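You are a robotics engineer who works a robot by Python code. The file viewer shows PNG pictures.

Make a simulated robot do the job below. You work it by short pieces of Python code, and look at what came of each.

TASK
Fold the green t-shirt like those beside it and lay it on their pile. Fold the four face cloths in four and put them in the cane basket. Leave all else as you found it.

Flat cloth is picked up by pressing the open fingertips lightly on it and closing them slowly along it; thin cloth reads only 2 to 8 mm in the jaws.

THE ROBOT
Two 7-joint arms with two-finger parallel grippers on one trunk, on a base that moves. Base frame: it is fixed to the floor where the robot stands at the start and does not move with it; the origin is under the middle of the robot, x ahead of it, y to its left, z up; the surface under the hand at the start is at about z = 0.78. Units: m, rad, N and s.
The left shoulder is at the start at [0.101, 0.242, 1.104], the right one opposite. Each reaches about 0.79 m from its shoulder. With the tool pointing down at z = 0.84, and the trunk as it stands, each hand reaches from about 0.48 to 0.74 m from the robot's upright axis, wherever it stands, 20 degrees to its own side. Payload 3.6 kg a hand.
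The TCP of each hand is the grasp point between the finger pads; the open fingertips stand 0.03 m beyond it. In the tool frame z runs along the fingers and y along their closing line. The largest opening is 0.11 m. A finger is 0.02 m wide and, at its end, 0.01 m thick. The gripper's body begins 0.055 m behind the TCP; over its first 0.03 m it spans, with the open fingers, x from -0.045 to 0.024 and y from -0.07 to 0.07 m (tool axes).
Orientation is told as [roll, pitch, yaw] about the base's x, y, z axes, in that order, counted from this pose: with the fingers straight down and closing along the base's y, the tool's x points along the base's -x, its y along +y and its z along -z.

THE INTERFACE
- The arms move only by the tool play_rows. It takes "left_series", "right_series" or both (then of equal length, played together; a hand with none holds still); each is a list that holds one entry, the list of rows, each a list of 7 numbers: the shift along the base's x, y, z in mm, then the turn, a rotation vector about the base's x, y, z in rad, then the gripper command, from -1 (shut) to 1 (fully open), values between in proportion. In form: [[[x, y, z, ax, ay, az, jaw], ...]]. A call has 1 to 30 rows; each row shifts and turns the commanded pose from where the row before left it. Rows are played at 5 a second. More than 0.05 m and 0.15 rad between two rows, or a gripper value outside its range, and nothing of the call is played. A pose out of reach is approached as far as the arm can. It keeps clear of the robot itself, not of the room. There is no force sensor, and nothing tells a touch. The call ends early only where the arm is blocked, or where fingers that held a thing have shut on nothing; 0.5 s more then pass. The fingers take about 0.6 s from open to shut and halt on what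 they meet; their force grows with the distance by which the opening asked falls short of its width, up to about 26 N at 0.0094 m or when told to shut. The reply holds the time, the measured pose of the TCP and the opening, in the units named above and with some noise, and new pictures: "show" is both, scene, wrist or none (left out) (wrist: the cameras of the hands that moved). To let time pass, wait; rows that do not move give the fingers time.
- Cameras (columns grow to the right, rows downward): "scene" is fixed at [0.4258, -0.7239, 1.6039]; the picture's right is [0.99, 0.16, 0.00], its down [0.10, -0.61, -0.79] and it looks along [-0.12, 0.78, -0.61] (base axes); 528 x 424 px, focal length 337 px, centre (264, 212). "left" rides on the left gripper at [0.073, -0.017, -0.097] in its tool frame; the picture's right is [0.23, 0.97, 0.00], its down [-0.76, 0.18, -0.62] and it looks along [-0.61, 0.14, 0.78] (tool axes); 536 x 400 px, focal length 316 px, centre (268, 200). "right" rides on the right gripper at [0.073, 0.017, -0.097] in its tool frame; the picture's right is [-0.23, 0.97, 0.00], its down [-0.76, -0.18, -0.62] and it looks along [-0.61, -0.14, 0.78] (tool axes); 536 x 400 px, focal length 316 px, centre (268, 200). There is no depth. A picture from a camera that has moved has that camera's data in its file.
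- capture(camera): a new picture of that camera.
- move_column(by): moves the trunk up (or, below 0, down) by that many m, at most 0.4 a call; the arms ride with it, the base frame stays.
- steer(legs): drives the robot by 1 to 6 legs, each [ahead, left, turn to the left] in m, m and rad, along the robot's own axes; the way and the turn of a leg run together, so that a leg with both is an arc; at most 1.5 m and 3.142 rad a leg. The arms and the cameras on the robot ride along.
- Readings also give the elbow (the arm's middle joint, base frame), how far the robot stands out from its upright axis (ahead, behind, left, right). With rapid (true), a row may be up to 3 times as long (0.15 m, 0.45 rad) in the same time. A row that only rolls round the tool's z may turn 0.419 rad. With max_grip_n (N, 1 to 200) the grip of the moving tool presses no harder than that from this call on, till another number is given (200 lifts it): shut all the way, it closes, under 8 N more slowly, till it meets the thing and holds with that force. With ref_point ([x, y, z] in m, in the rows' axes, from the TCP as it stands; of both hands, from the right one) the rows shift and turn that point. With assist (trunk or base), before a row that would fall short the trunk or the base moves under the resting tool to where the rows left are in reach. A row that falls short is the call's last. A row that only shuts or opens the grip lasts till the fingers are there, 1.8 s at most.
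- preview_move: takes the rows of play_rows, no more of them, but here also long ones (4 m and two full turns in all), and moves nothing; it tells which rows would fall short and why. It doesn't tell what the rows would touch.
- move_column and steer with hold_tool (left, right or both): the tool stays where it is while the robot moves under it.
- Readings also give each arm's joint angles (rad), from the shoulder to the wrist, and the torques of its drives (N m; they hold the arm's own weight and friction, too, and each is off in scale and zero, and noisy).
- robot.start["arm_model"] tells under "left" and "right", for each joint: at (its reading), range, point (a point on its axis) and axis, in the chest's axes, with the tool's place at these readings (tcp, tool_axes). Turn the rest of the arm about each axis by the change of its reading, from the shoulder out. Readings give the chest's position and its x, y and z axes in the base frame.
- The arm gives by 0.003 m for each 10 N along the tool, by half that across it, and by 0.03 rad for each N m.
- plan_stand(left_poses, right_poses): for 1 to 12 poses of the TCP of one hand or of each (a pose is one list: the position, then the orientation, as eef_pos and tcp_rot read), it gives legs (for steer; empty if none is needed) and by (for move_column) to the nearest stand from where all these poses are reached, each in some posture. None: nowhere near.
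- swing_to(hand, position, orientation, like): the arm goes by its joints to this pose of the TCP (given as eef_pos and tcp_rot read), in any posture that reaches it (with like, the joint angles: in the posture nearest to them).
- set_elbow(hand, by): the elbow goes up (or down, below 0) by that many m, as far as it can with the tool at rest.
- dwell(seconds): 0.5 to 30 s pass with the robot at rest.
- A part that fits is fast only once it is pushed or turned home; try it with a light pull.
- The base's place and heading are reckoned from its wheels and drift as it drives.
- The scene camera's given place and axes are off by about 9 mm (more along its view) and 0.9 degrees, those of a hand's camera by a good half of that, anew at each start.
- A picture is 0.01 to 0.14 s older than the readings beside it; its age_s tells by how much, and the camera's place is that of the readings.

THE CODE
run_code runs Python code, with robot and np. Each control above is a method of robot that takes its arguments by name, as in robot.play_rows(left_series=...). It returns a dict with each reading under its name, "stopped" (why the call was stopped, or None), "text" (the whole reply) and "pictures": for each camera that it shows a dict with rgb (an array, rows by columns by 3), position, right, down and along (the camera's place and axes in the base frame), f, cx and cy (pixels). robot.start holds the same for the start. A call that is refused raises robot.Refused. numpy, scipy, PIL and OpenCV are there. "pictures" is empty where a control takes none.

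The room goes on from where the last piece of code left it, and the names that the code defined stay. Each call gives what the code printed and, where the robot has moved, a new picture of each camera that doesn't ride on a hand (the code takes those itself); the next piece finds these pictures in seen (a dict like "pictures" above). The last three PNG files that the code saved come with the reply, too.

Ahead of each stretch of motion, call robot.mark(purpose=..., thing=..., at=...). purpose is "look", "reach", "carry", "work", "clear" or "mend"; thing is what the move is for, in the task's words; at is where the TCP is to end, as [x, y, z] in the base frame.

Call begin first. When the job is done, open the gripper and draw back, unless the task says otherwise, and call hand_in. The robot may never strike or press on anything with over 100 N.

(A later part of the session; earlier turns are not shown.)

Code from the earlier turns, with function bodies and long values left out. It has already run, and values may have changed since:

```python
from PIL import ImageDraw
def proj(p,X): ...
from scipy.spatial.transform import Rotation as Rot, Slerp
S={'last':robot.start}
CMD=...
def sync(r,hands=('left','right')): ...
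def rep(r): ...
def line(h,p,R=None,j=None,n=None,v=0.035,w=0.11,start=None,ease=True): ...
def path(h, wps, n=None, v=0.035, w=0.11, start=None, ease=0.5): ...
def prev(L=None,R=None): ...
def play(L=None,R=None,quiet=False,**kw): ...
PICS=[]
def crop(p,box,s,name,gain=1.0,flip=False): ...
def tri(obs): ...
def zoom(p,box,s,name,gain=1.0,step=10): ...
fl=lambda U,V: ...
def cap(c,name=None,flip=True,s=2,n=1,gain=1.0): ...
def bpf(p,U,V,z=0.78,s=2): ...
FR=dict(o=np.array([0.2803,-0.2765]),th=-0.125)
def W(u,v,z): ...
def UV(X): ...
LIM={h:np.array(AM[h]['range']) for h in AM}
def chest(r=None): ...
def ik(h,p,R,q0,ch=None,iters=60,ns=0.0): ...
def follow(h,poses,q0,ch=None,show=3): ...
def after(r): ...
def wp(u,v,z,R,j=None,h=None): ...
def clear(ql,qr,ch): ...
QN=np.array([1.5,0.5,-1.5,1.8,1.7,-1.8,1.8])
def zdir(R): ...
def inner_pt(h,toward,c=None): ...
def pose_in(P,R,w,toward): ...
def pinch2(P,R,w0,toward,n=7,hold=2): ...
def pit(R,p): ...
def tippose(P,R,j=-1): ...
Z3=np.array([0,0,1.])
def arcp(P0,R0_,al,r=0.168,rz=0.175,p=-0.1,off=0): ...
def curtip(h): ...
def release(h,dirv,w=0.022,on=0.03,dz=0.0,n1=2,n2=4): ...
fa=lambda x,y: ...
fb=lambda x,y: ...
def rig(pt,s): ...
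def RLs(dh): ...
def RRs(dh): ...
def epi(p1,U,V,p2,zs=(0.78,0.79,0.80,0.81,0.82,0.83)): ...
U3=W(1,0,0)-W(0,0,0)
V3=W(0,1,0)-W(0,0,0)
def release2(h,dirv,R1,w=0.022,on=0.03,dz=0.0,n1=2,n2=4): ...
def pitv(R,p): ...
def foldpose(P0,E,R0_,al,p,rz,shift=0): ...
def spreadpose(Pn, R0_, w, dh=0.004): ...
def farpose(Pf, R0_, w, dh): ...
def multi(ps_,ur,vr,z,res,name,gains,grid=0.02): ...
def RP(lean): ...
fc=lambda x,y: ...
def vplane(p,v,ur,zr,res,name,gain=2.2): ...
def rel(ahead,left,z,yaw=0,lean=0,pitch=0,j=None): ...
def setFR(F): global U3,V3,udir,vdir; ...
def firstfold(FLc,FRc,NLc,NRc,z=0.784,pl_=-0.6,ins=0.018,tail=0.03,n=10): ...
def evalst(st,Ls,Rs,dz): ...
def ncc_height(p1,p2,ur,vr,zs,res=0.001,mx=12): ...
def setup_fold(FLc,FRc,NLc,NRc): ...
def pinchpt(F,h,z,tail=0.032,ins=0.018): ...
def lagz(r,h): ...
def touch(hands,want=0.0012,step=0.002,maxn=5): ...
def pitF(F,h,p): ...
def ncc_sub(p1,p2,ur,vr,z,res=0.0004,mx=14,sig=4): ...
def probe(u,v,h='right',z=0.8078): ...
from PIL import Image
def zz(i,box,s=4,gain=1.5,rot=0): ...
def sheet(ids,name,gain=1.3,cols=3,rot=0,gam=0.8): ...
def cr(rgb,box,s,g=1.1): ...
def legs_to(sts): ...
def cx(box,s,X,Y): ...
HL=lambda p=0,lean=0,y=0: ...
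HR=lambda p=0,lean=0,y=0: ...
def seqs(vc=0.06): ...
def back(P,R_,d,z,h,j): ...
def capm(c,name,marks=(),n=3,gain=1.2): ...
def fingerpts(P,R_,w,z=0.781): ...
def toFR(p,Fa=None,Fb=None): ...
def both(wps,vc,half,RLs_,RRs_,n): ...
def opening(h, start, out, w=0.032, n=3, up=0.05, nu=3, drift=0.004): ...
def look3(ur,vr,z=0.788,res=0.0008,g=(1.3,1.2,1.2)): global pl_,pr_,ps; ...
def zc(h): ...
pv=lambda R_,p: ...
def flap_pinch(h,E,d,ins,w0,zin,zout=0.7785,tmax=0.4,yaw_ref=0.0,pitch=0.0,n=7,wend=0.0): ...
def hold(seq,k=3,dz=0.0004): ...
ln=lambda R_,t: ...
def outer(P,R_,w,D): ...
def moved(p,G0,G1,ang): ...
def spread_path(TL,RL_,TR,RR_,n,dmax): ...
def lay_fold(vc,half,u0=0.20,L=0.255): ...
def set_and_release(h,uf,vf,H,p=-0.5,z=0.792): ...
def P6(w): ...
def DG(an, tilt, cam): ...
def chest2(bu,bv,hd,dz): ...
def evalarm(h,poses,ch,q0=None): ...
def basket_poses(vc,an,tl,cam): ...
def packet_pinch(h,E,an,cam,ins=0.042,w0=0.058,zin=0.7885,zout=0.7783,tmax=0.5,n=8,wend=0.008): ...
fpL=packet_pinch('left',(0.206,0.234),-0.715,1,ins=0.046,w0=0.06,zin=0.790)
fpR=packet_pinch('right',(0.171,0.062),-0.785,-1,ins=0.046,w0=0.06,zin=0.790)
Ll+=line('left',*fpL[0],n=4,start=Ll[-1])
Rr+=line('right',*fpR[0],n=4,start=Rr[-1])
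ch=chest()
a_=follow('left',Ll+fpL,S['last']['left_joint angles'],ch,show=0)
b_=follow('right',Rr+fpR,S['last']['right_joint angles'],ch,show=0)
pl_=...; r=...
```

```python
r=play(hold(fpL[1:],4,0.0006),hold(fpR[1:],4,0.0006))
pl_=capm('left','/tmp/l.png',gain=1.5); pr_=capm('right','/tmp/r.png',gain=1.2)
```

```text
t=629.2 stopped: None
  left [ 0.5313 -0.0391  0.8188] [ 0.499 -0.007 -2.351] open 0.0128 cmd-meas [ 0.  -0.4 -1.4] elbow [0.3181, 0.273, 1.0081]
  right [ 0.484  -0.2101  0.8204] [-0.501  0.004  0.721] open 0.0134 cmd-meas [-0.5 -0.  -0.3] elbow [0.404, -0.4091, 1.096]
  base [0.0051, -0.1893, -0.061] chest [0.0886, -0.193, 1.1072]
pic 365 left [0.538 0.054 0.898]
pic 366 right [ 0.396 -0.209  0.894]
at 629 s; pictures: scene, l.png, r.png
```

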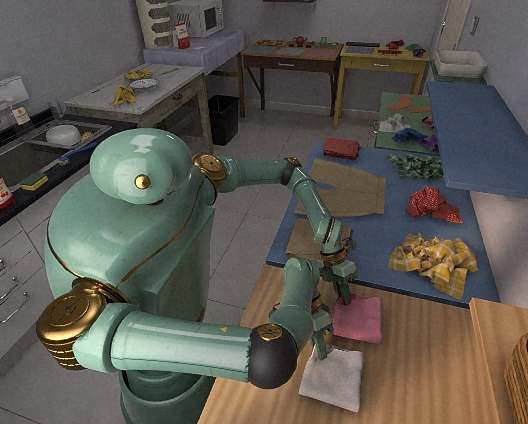

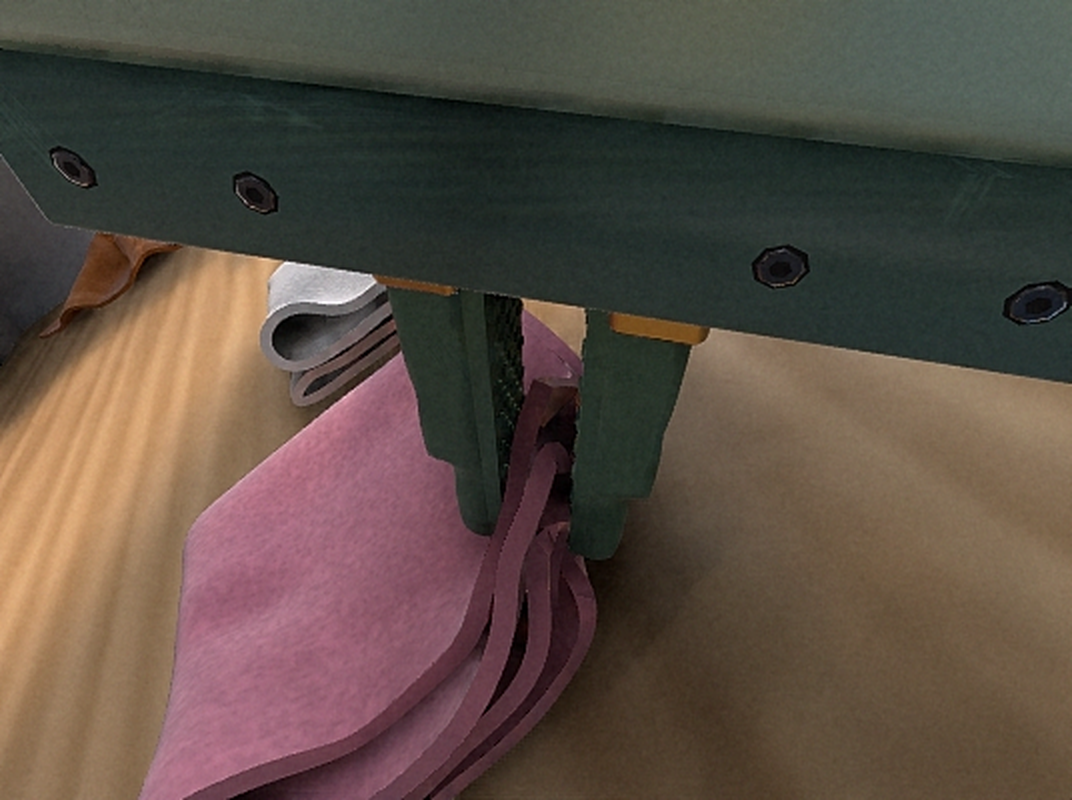

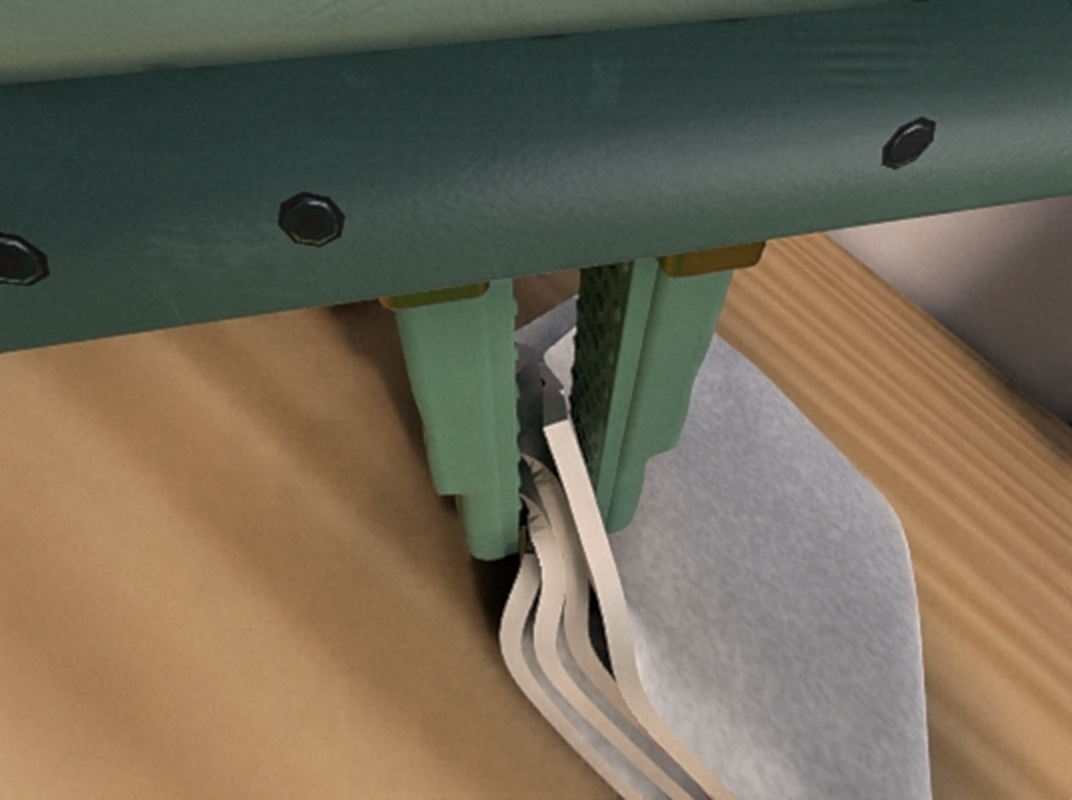

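```python
sync(S['last'])
uL,vL,_=UV(curtip('left')); uR,vR,_=UV(curtip('right'))
Ll=path('left',[wp(uL+0.012,vL-0.012,0.84,DG(-0.715,0.6,1),-1),wp(uL+0.04,vL-0.035,0.93,DG(-0.715,0.75,1),-1),wp(0.27,0.18,1.03,DG(-0.715,0.85,1),-1)],n=13,ease=0.5)
Rr=path('right',[wp(uR+0.012,vR-0.012,0.84,DG(-0.785,0.6,-1),-1),wp(uR+0.045,vR-0.05,0.93,DG(-0.785,0.75,-1),-1),wp(0.29,-0.12,1.03,DG(-0.785,0.85,-1),-1)],n=13,ease=0.5)
r=prev(Ll,Rr)
if 'every row' in r['text']:
    robot.mark(purpose='carry',thing='folded pink and white face cloths',at=[float(x) for x in Rr[-1][0]])
    r=play(Ll,Rr)
    pl_=capm('left','/tmp/l.png',gain=1.3); pr_=capm('right','/tmp/r.png',gain=1.2); ps=toFR(capm('scene','/tmp/s.png'))
```

```text
every row is in reach
t=632.3 stopped: None
  left [ 0.556  -0.0621  1.0482] [ 0.854  0.003 -2.351] open 0.0116 cmd-meas [-0.3  0.1  1.6] elbow [0.3279, 0.2829, 1.0821]
  right [ 0.5566 -0.3623  1.0494] [-0.848 -0.006  0.719] open 0.0124 cmd-meas [0.1 0.8 0.4] elbow [0.3609, -0.5189, 1.2398]
  base [0.0051, -0.1893, -0.061] chest [0.0901, -0.1933, 1.1049]
pic 367 left [0.546 0.047 1.103]
pic 368 right [ 0.454 -0.345  1.098]
pic 369 scene [ 0.426 -0.719  1.598]
at 635 s; pictures: scene, l.png, r.png, s.png
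```

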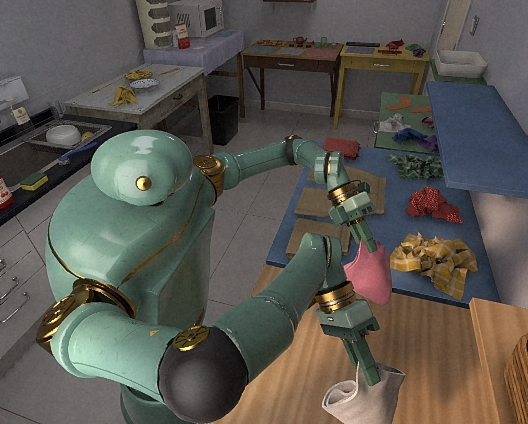

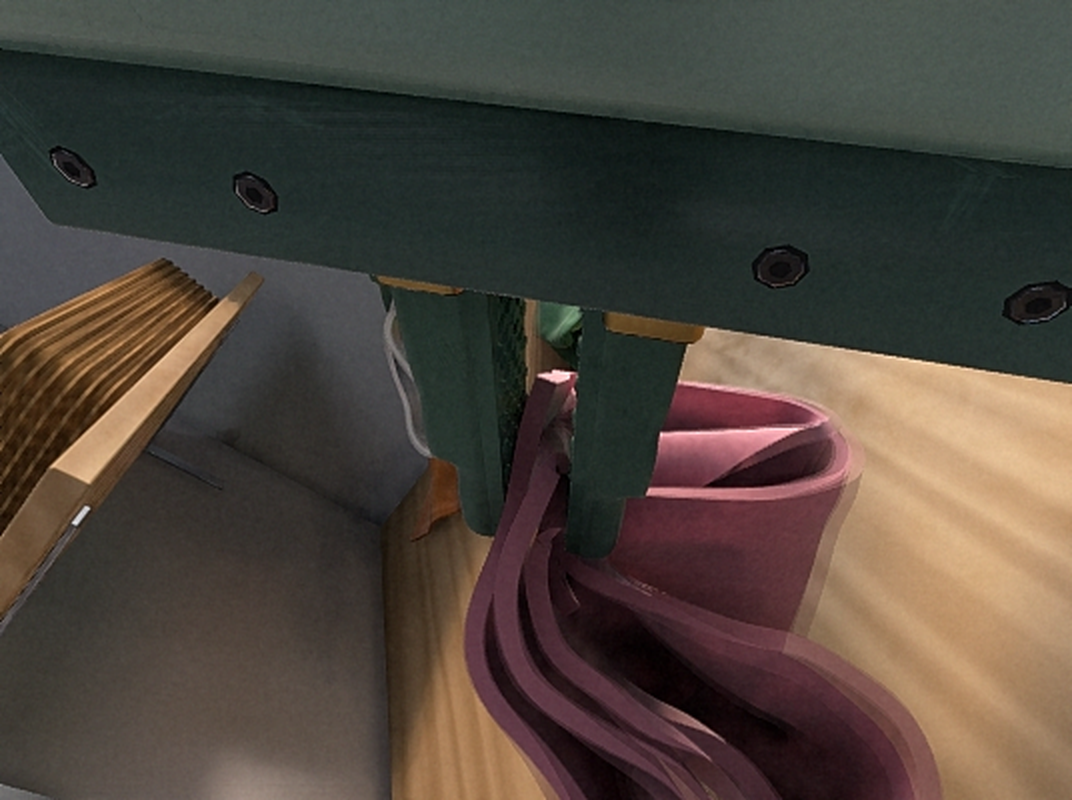

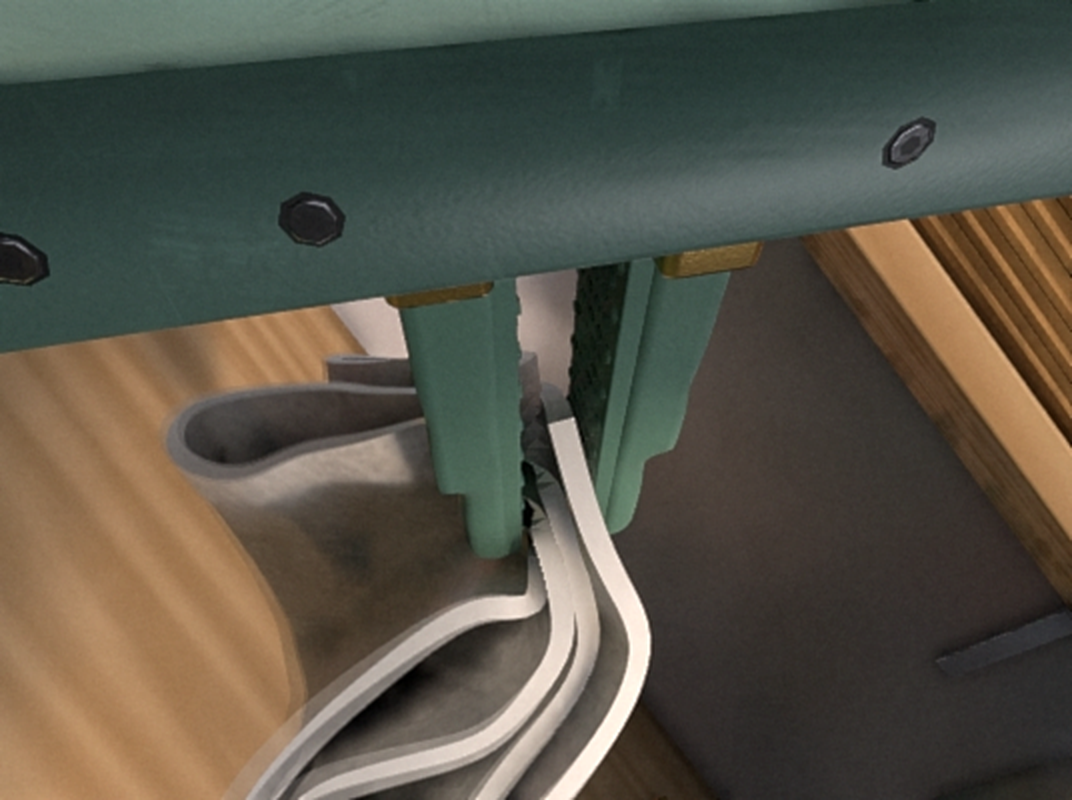

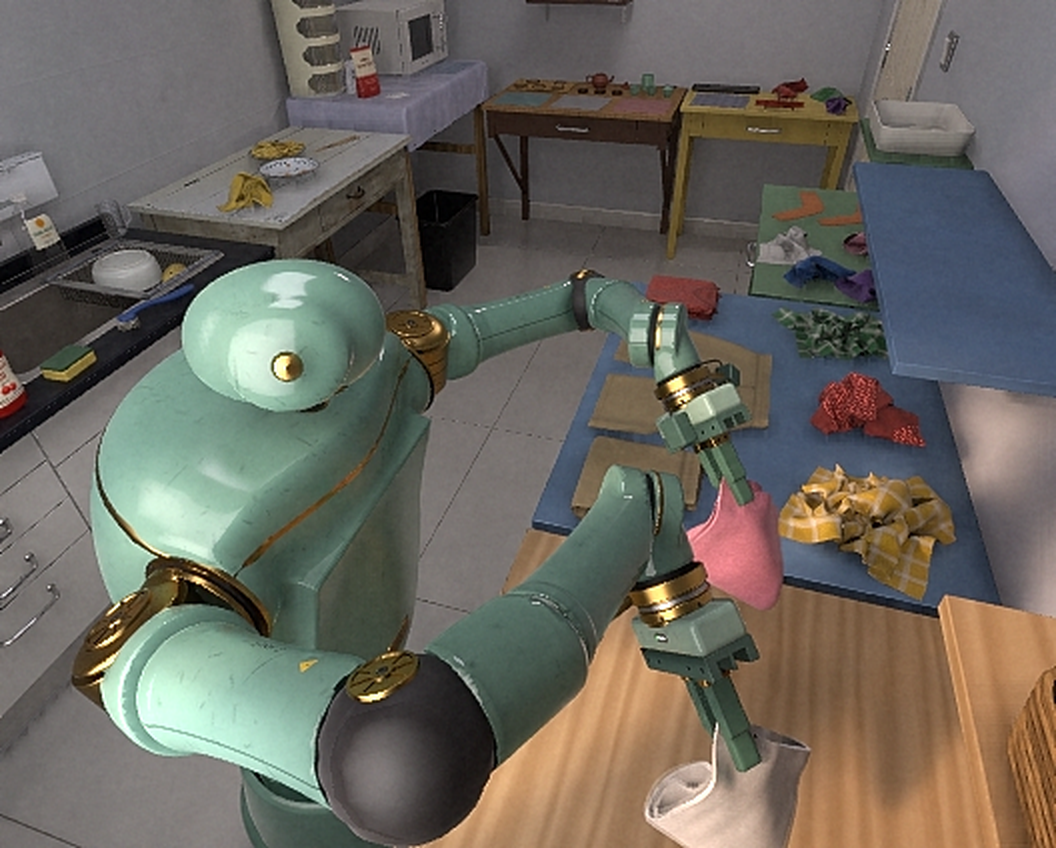

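```python
import inspect
ps=toFR(cap('scene','/tmp/s.png',n=3,gain=1.1))
pl_=capm('left','/tmp/l.png'); pr_=capm('right','/tmp/r.png')
rep(S['last']); print(FR)
for h in ('left','right'): print(h,UV(curtip(h)))
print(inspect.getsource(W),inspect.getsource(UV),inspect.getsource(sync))
```

```text
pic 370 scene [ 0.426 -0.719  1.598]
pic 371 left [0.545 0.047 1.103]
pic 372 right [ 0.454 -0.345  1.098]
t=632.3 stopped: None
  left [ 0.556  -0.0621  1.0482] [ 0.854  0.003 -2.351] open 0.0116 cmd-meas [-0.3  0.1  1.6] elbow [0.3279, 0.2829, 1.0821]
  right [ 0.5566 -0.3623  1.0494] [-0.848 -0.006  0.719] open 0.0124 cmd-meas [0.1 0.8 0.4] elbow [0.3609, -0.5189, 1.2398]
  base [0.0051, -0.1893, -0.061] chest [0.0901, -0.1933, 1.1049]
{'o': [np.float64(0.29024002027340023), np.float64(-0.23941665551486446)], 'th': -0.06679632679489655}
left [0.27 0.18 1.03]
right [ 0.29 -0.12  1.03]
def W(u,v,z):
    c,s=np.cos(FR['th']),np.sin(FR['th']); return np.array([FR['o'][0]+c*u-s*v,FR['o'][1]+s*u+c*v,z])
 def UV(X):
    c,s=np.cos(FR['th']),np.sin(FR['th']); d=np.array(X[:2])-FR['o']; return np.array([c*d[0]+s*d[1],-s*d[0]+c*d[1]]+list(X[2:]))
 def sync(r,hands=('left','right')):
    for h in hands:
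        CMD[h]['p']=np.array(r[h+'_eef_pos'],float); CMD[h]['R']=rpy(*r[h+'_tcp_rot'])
at 639 s; pictures: s.png, l.png, r.png
```

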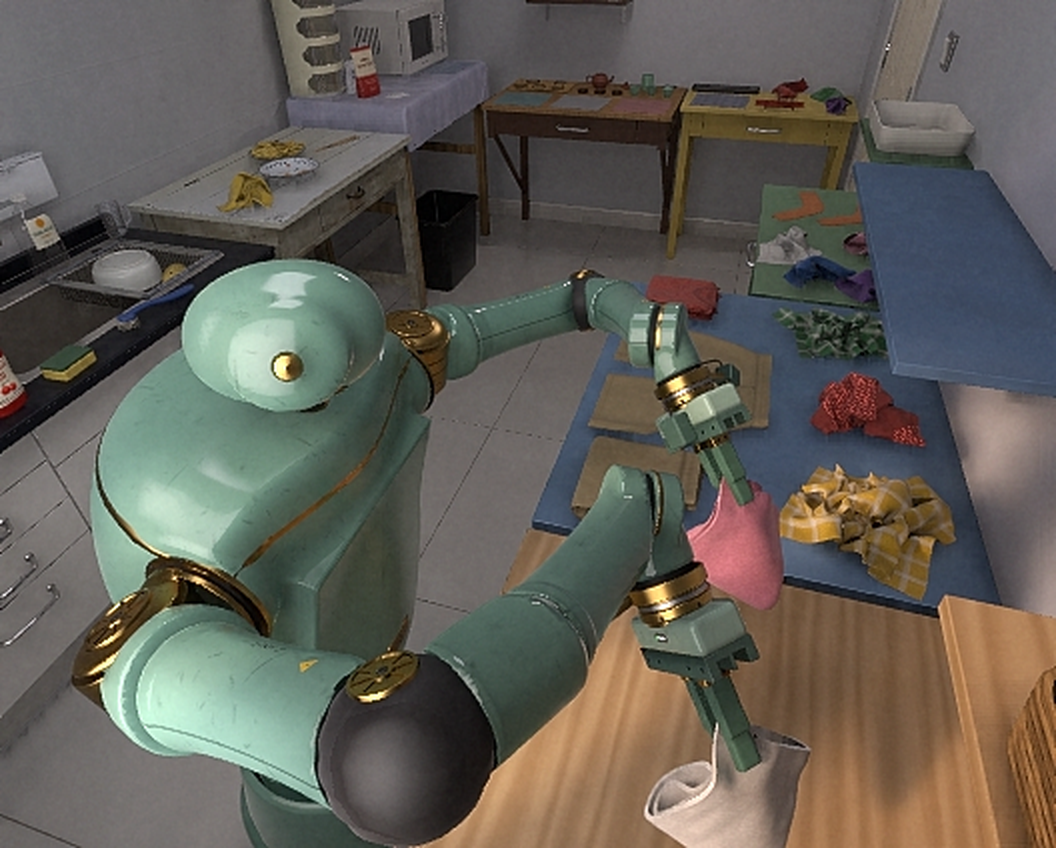

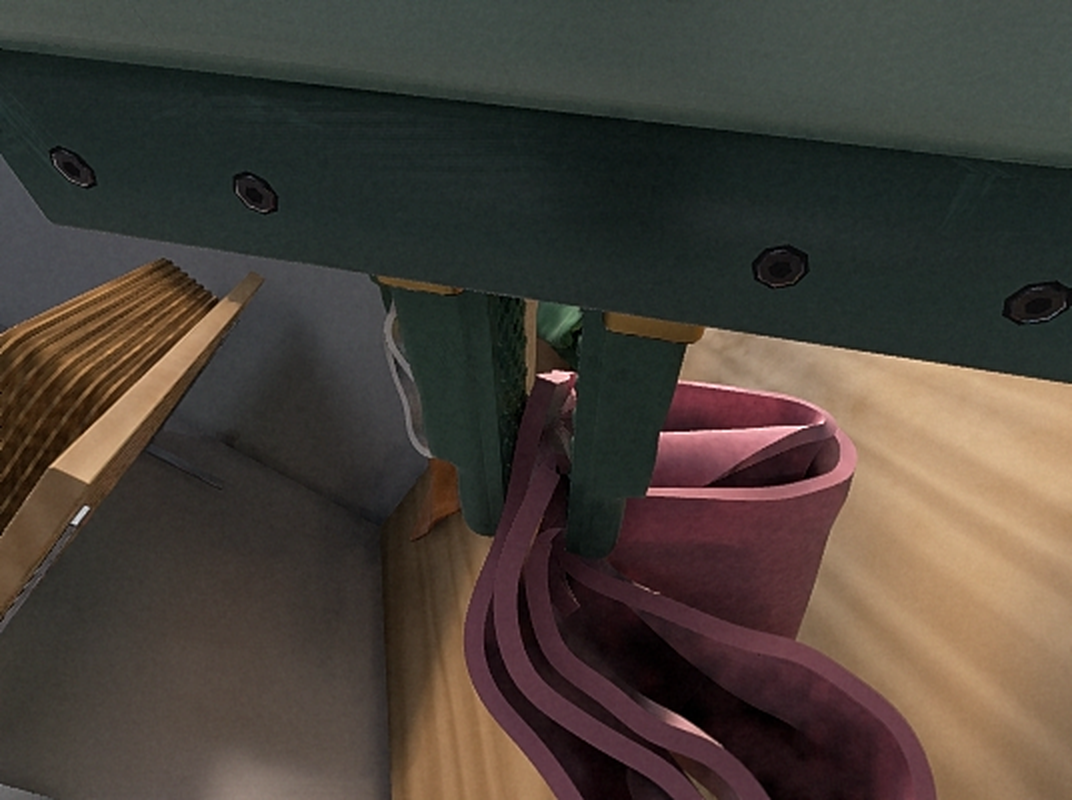

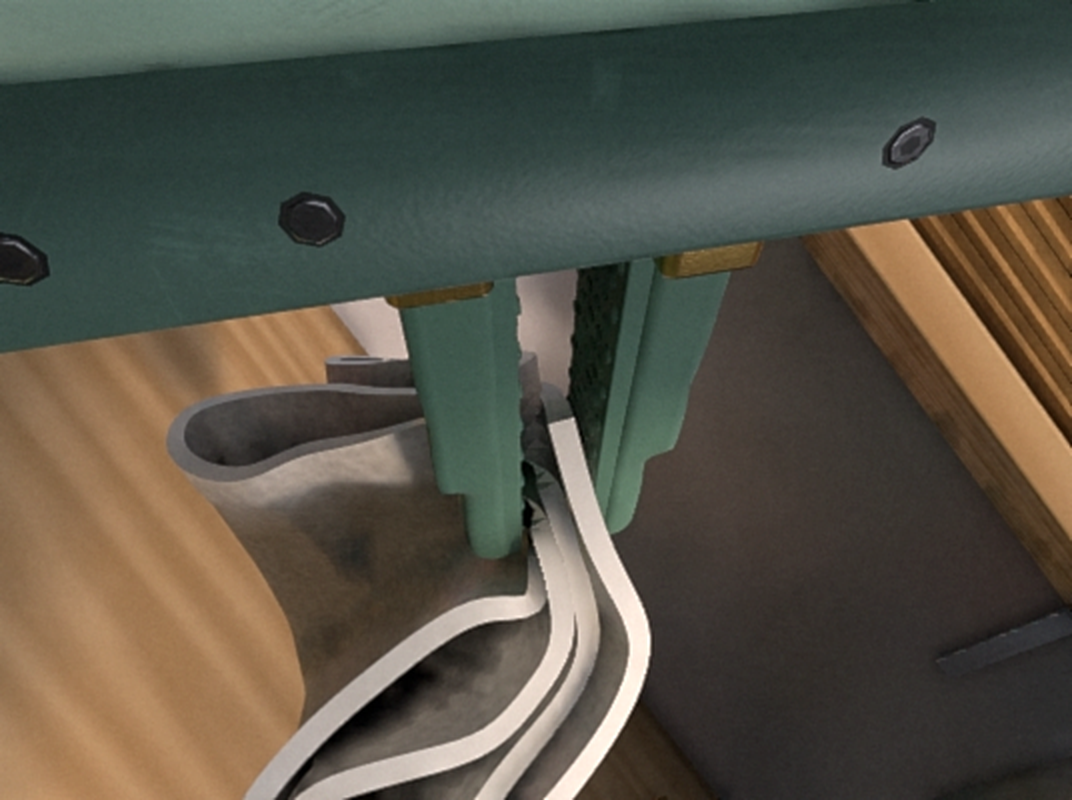

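```python
print('scene cam',UV(ps['position']))
print(S['last'].keys())
r=S['last']
for h in ('left','right'): print(h,[k for k in r if h in k])
for hd in (0,-0.15,-0.3,-0.45):
    ch=chest2(-0.20,0.03,hd,0.2)
    for h,vc,cam in (('right',-0.347,-1),('left',-0.187,1)):
        for tl in (0.6,0.8):
            w,els,q=evalarm(h,basket_poses(vc,-0.785,tl,cam),ch)
            print(hd,h,tl,np.round(w,3),els[-1].round(2),q.round(2))
```

```text
scene cam [ 0.1999 -0.421   1.5979]
dict_keys(['stopped', 'text', 'clock', 'left_eef_pos', 'left_tcp_rot', 'left_opening', 'left_joint angles', 'left_joint torques', 'left_elbow', 'right_eef_pos', 'right_tcp_rot', 'right_opening', 'right_joint angles', 'right_joint torques', 'right_elbow', "left joints allow a turn about the tool's z of", "right joints allow a turn about the tool's z of", 'trunk travel left (down, up)', 'robot x, y, heading', 'stands out', 'chest position', 'chest axes', 'pictures'])
left ['left_eef_pos', 'left_tcp_rot', 'left_opening', 'left_joint angles', 'left_joint torques', 'left_elbow', "left joints allow a turn about the tool's z of", 'trunk travel left (down, up)']
right ['right_eef_pos', 'right_tcp_rot', 'right_opening', 'right_joint angles', 'right_joint torques', 'right_elbow', "right joints allow a turn about the tool's z of"]
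0 right 0.6 [1.066 0.   ] [ 0.12 -0.19  1.4 ] [ 1.97 -0.11  2.57  0.44  2.86 -1.38 -0.25]
0 right 0.8 [0.    0.486] [ 0.13 -0.29  1.31] [ 1.57  0.34 -1.34  0.79  1.17 -1.72  0.18]
0 left 0.6 [0.103 0.   ] [0.12 0.16 1.31] [ 1.61 -0.4  -1.13  0.12  1.56 -1.2  -1.47]
0 left 0.8 [0.066 0.127] [0.1  0.12 1.31] [ 1.56 -0.27 -1.44  0.42  1.77 -0.96 -1.42]
-0.15 right 0.6 [0.044 0.127] [ 0.1  -0.25  1.32] [ 1.66 -0.07 -1.19  0.16  1.16 -1.5  -0.24]
-0.15 right 0.8 [0.022 0.   ] [ 0.1  -0.22  1.32] [ 1.64 -0.17 -1.3   0.03  1.02 -1.3  -0.24]
-0.15 left 0.6 [0.058 0.212] [0.13 0.1  1.33] [ 1.56 -0.19 -1.12  0.44  1.5  -1.31 -1.25]
-0.15 left 0.8 [0.035 0.   ] [0.14 0.13 1.31] [ 1.63 -0.35 -1.16  0.03  1.67 -1.   -1.65]
-0.3 right 0.6 [0.079 0.112] [ 0.06 -0.19  1.35] [ 1.62 -0.14 -1.15  0.33  1.05 -1.54 -0.16]
-0.3 right 0.8 [0.053 0.016] [ 0.07 -0.23  1.32] [ 1.64 -0.3  -1.43  0.05  1.11 -1.25 -0.23]
-0.3 left 0.6 [0.024 0.041] [0.16 0.09 1.34] [ 1.57 -0.06 -0.98  0.44  1.44 -1.4  -1.23]
-0.3 left 0.8 [0.    0.435] [0.2  0.17 1.29] [ 1.5   0.1  -1.13  0.74  1.43 -1.16 -1.15]
-0.45 right 0.6 [0.106 0.   ] [ 0.03 -0.25  1.32] [ 1.65 -0.35 -1.24  0.15  1.1  -1.35 -0.29]
-0.45 right 0.8 [0.134 0.   ] [ 0.03 -0.19  1.32] [ 1.61 -0.26 -1.45  0.33  1.06 -1.33 -0.08]
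-0.45 left 0.6 [0.    0.571] [0.23 0.14 1.3 ] [ 1.51  0.23 -1.02  0.76  1.49 -1.51 -1.03]
-0.45 left 0.8 [0.    0.751] [0.24 0.2  1.27] [ 1.44  0.4  -1.12  1.08  1.38 -1.26 -0.93]
at 639 s; pictures: none, as the robot has not moved
```

```python
robot.mark(purpose='carry',thing='face cloths',at=list(map(float,wp(0.40,-0.20,1.39,DG(-0.785,1.0,-1))[0])))
r=robot.move_column(by=0.2); S['last']=r; after(r)
for h in ('left','right'): print(h,UV(curtip(h)),r[h+'_joint angles'])
print(r['trunk travel left (down, up)'], r['stands out'], UV(r['chest position']))
pl_=capm('left','/tmp/l.png'); pr_=capm('right','/tmp/r.png')
```

```text
t=642.4 stopped: None
  left [ 0.5568 -0.0619  1.2479] [ 0.848  0.002 -2.351] open 0.0116 cmd-meas [0. 0. 0.] elbow [0.2959, 0.2571, 1.2711]
  right [ 0.5571 -0.3614  1.2482] [-0.847 -0.007  0.716] open 0.0124 cmd-meas [0. 0. 0.] elbow [0.3, -0.4783, 1.462]
  base [0.0051, -0.1893, -0.061] chest [0.0292, -0.1894, 1.3061]
left [0.2712 0.1802 1.2281] [1.412, 0.864, -1.058, 1.899, 1.684, -1.323, -0.916]
right [ 0.2904 -0.1197  1.2283] [2.211, 0.173, -2.136, 1.553, 1.995, -1.873, 1.082]
[-0.42, 0.343] [0.59, 0.31, 0.54, 0.34] [-0.2638  0.0325  1.3061]
pic 373 left [0.546 0.047 1.304]
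pic 374 right [ 0.454 -0.344  1.297]
at 644 s; pictures: scene, l.png, r.png
```

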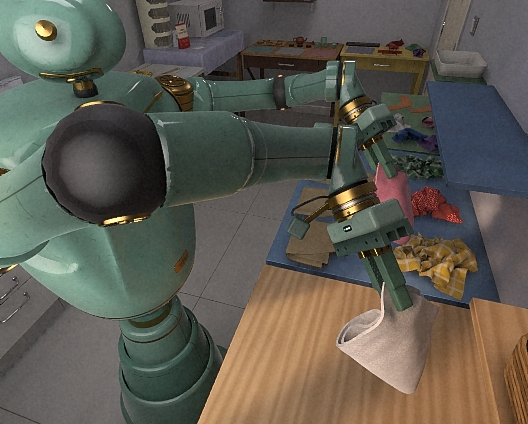

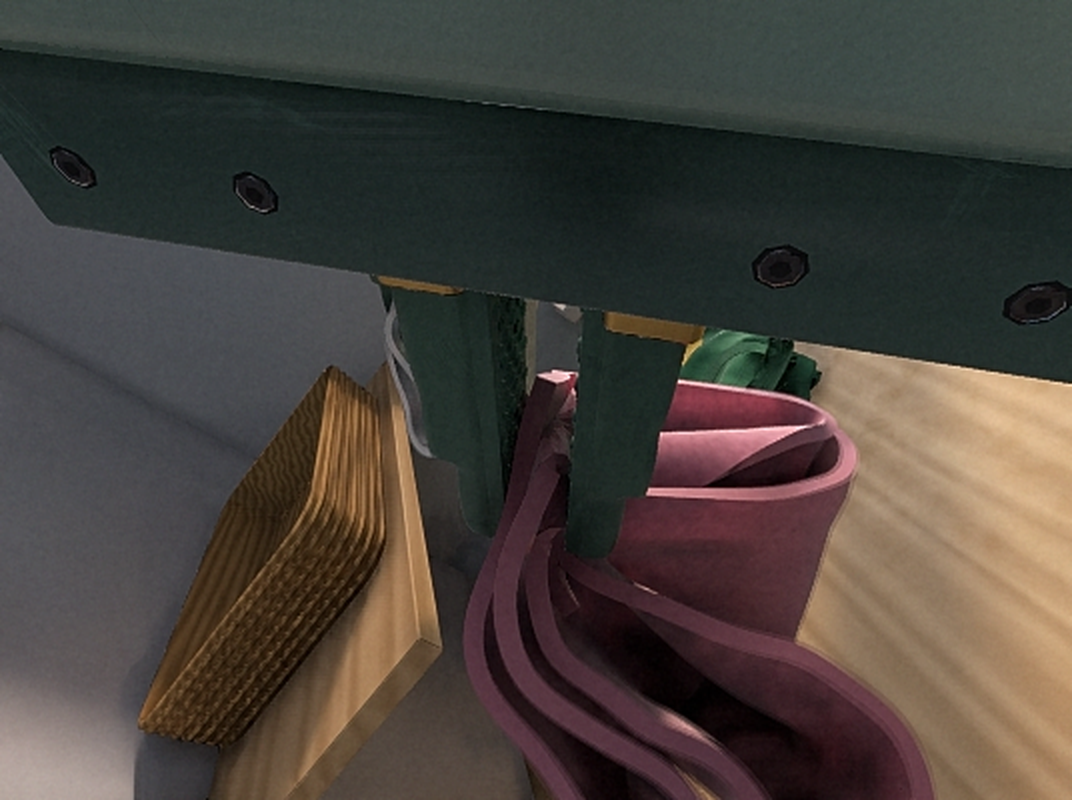

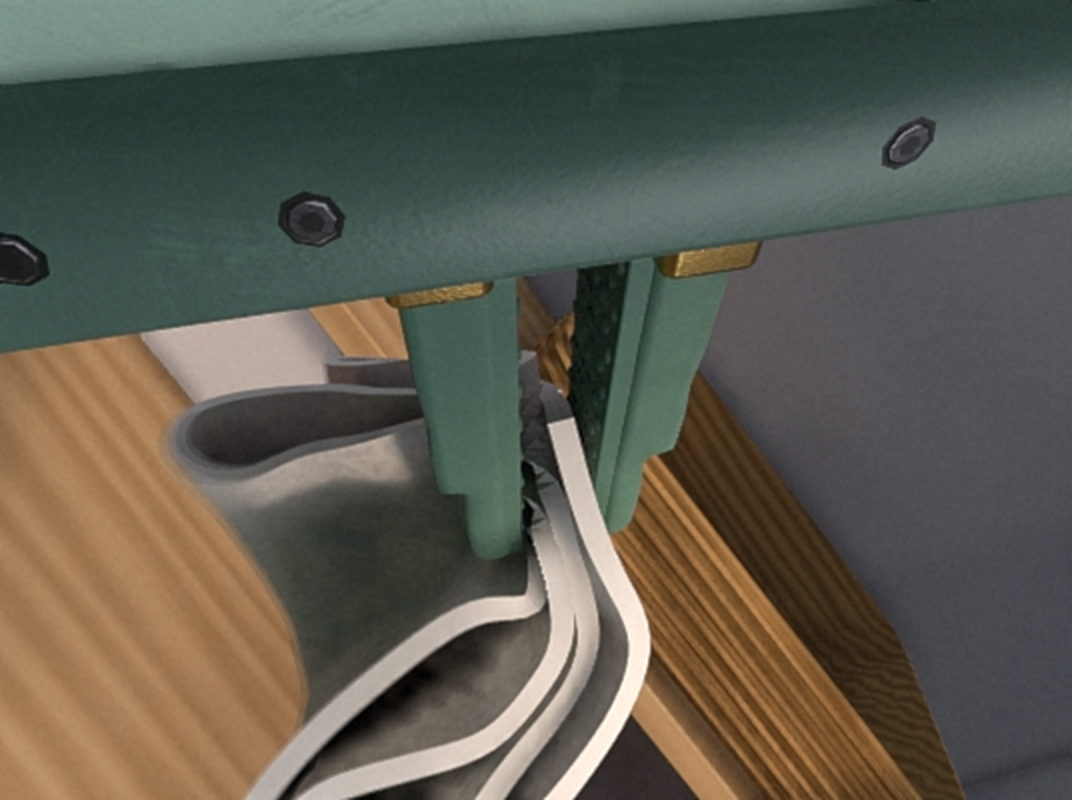

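```python
print(CMD['left']['j'],CMD['right']['j'])
L=path('left',[wp(0.25,0.20,1.40,DG(-0.715,0.95,1),-1)],n=7)
R=path('right',[wp(0.29,-0.17,1.40,DG(-0.785,1.0,-1),-1)],n=7)
r=prev(L,R)
ch=chest()
a=follow('left',L,S['last']['left_joint angles'],ch); b=follow('right',R,S['last']['right_joint angles'],ch)
print(clear(a[-1][0],b[-1][0],ch))
```

```text
-1.0 -1.0
every row is in reach
0 [ 0.55 -0.06  1.26] err 0.000 marg 0.62 j4 [ 1.44  0.87 -1.04  1.9   1.72 -1.35 -0.91] [0.3  0.26 1.28]
3 [ 0.54 -0.05  1.35] err 0.000 marg 0.66 j4 [ 1.58  0.86 -0.97  1.86  1.89 -1.48 -0.87] [0.3  0.26 1.31]
6 [ 0.54 -0.04  1.42] err 0.000 marg 0.75 j4 [ 1.71  0.83 -0.91  1.77  2.02 -1.6  -0.85] [0.3  0.25 1.34]
0 [ 0.56 -0.37  1.26] err 0.000 marg 0.53 j3 [ 2.17  0.22 -2.03  1.55  1.99 -2.01  1.11] [ 0.3  -0.49  1.45]
3 [ 0.55 -0.39  1.35] err 0.000 marg 0.63 j6 [ 2.22  0.3  -1.89  1.53  2.04 -2.24  1.07] [ 0.29 -0.51  1.47]
6 [ 0.55 -0.41  1.42] err 0.000 marg 0.55 j6 [ 2.31  0.32 -1.85  1.46  2.06 -2.31  0.97] [ 0.27 -0.52  1.49]
(np.float64(0.17912768806343635), np.float64(0.23765415688725397))
at 645 s; pictures: scene
```

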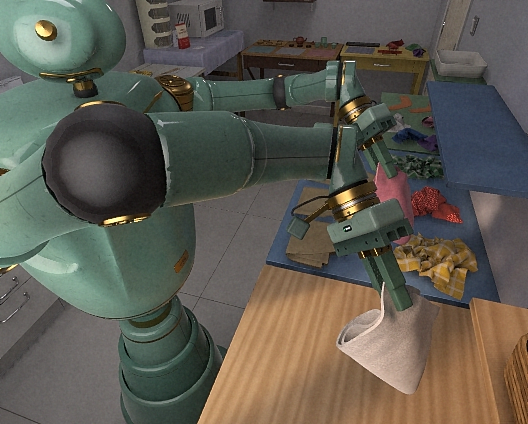

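```python
r=play(L,R)
pl_=capm('left','/tmp/l.png'); pr_=capm('right','/tmp/r.png')
print(r['left_joint angles'],r['right_joint angles'])
```

```text
t=647.0 stopped: None
  left [ 0.5352 -0.0399  1.4181] [ 0.955 -0.003 -2.353] open 0.0116 cmd-meas [ 0.5  0.5 -0.6] elbow [0.297, 0.255, 1.3471]
  right [ 0.5511 -0.4098  1.4177] [-1.002  0.003  0.717] open 0.0122 cmd-meas [ 0.5  0.4 -1.5] elbow [0.2471, -0.5001, 1.5241]
  base [0.0051, -0.1893, -0.061] chest [0.029, -0.1895, 1.3062]
pic 375 left [0.522 0.073 1.464]
pic 376 right [ 0.444 -0.387  1.454]
[1.744, 0.85, -0.958, 1.772, 2.021, -1.557, -0.855] [2.468, 0.257, -2.086, 1.459, 2.098, -2.049, 0.85]
at 648 s; pictures: scene, l.png, r.png
```

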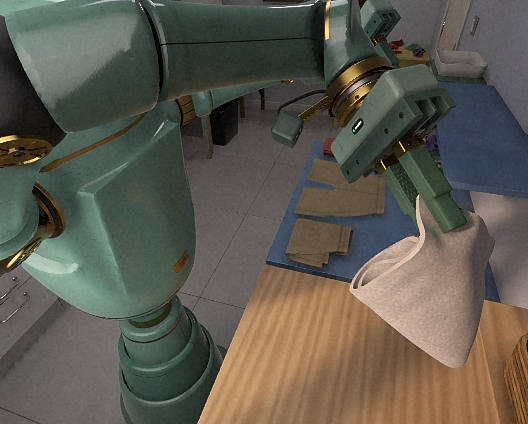

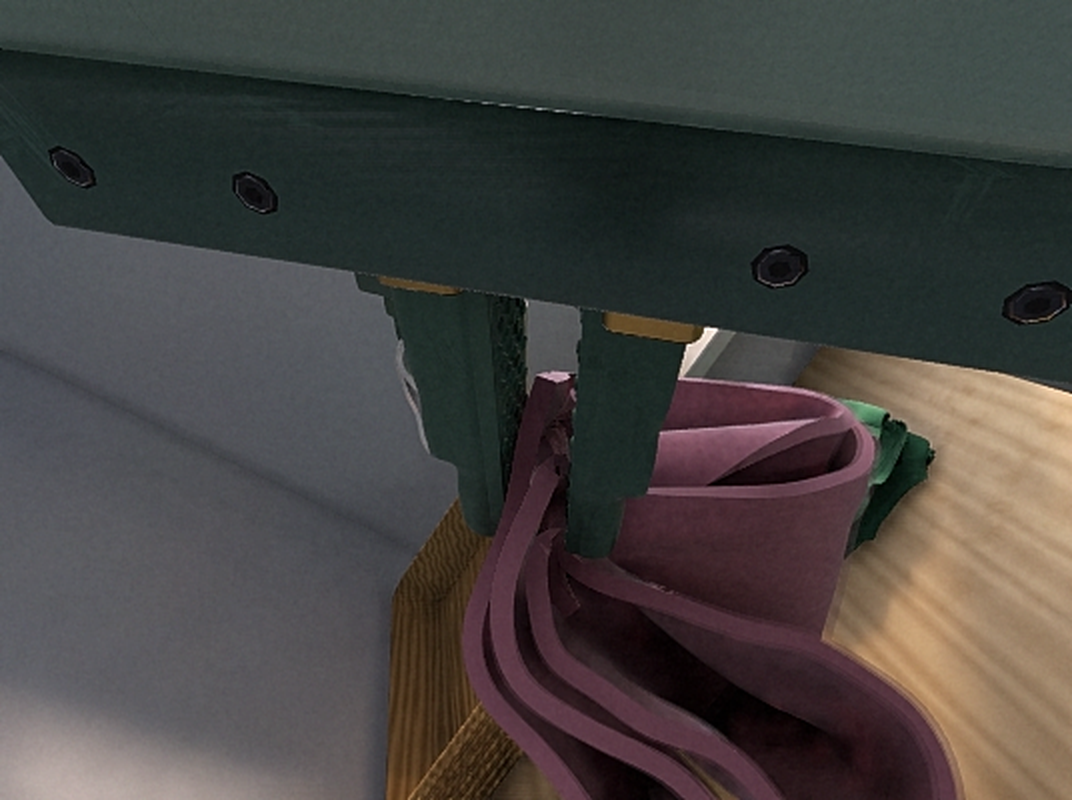

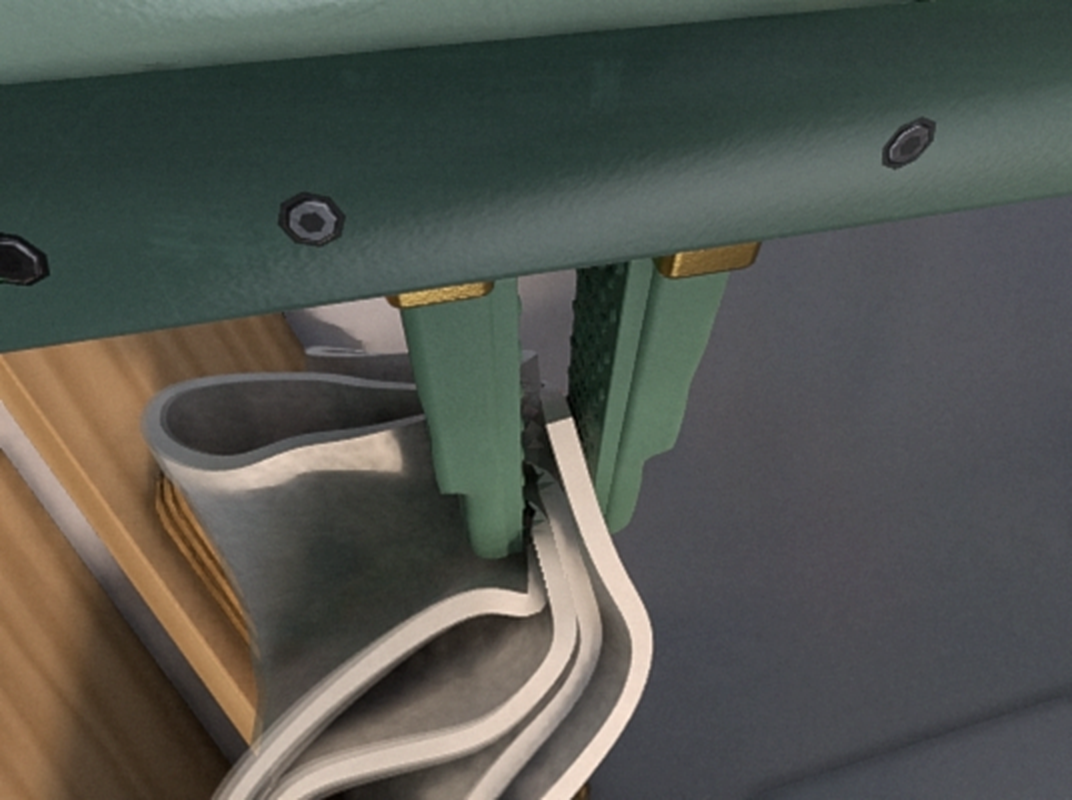

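```python
P=PICS
for nm,obs in [('shelf NL top',[(371,52,468),(373,424,640)]),('shelf NL bot',[(371,85,483),(373,441,646)]),('rim NR',[(371,165,260),(373,335,368)]),('rim FR',[(373,230,497),(375,398,585)])]:
    X,e=tri([(P[i],*fl(a,b)) for i,a,b in obs]); print(nm,UV(X).round(4),e)
for a,b in [(335,368),(305,520),(140,722),(230,497),(220,742),(382,545)]:
    print((a,b),[UV(bpf(P[373],a,b,z)).round(3) for z in (1.145,1.22,1.23,1.24)])
crop(P[373],(536-240,400-400,536-50,400-160),5,'/tmp/z1.png',1.8,True)
```

```text
shelf NL top [0.421  0.0115 1.1293] [array([-0.9,  1.3]), array([ 0.5, -1. ])]
shelf NL bot [0.4225 0.0078 1.1157] [array([-1.2,  1.6]), array([ 0.6, -1.4])]
rim NR [ 0.4359 -0.4182  1.1947] [array([-0.4,  0.6]), array([ 0.3, -0.5])]
rim FR [ 0.6414 -0.4343  1.1966] [array([-0.4,  0.4]), array([ 0.3, -0.4])]
(335, 368) [array([ 0.525, -0.747,  1.145]), array([ 0.389, -0.252,  1.22 ]), array([ 0.371, -0.185,  1.23 ]), array([ 0.352, -0.119,  1.24 ])]
(305, 520) [array([ 0.55 , -0.293,  1.145]), array([ 0.402, -0.012,  1.22 ]), array([0.382, 0.026, 1.23 ]), array([0.362, 0.063, 1.24 ])]
(140, 722) [array([ 0.852, -0.305,  1.145]), array([ 0.561, -0.018,  1.22 ]), array([0.522, 0.02 , 1.23 ]), array([0.484, 0.059, 1.24 ])]
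(230, 497) [array([ 0.838, -0.789,  1.145]), array([ 0.554, -0.273,  1.22 ]), array([ 0.516, -0.205,  1.23 ]), array([ 0.478, -0.136,  1.24 ])]
(220, 742) [array([ 0.628, -0.09 ,  1.145]), array([0.443, 0.096, 1.22 ]), array([0.418, 0.12 , 1.23 ]), array([0.394, 0.145, 1.24 ])]
(382, 545) [array([ 0.432, -0.09 ,  1.145]), array([0.34 , 0.095, 1.22 ]), array([0.327, 0.12 , 1.23 ]), array([0.315, 0.145, 1.24 ])]
at 648 s; pictures: z1.png
```

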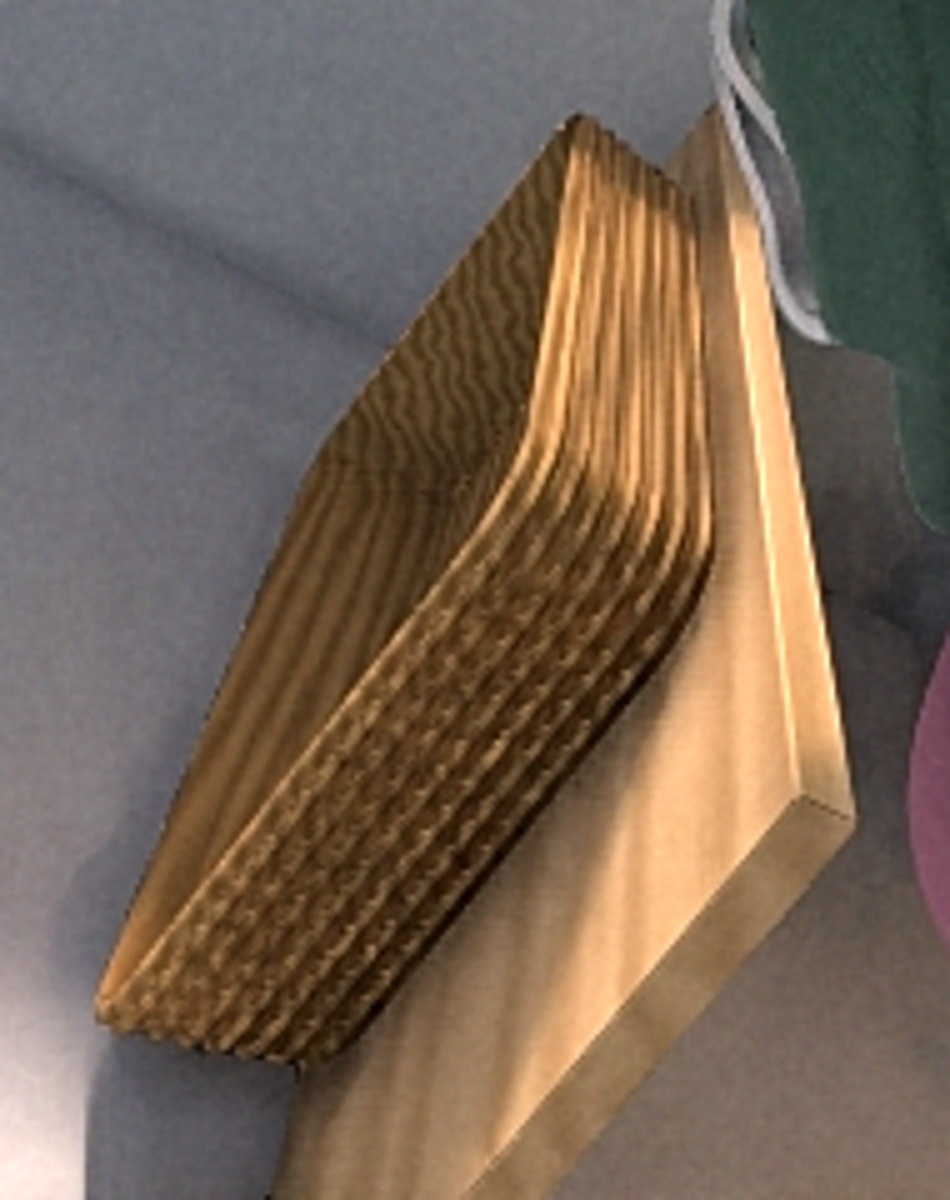

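```python
ps0=toFR(P[370])
zoom(P[370],(440,280,528,424),7,'/tmp/z1.png',1.1)
X,e=tri([(P[371],*fl(52,468)),(P[373],*fl(424,640)),(ps0,470.5,298)]); print(UV(X).round(4),e)
X,e=tri([(P[373],*fl(424,640)),(ps0,470.5,298)]); print(UV(X).round(4),e)
def drawbox(p,name,polys,gain=1.3,flip=True):
    im=Image.fromarray(np.clip(p['rgb']*float(gain),0,255).astype(np.uint8)); H_,W_=p['rgb'].shape[:2]; im=im.resize((W_*2,H_*2),Image.LANCZOS)
    if flip: im=im.rotate(180)
    d=ImageDraw.Draw(im)
    for poly,col in polys:
        pts=[]
        for a,b in zip(poly,poly[1:]+poly[:1]):
            seg=[]
            for s in np.linspace(0,1,20):
                q,z=proj(p,W(*(np.array(a)*(1-s)+np.array(b)*s)))
                if z>0.02: seg.append(tuple(((W_-q[0])*2,(H_-q[1])*2) if flip else q*2))
            if len(seg)>1: d.line(seg,fill=col)
    im.save(name)
rect=lambda u0,u1,v0,v1,z:[(u0,v0,z),(u1,v0,z),(u1,v1,z),(u0,v1,z)]
polys=[(rect(0.44,0.655,-0.43,-0.10,1.197),(255,255,0)),(rect(0.421,0.675,-0.55,0.011,1.13),(0,255,255))]
drawbox(P[373],'/tmp/l.png',polys); drawbox(P[374],'/tmp/r.png',polys)
```

```text
[0.4215 0.0125 1.1304] [array([1.2, 0.9]), array([ 1.5, -1.7]), array([-1.5,  0.8])]
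[0.4211 0.0124 1.1313] [array([ 1.9, -1. ]), array([-1.5,  0.4])]
at 648 s; pictures: z1.png, l.png, r.png
```

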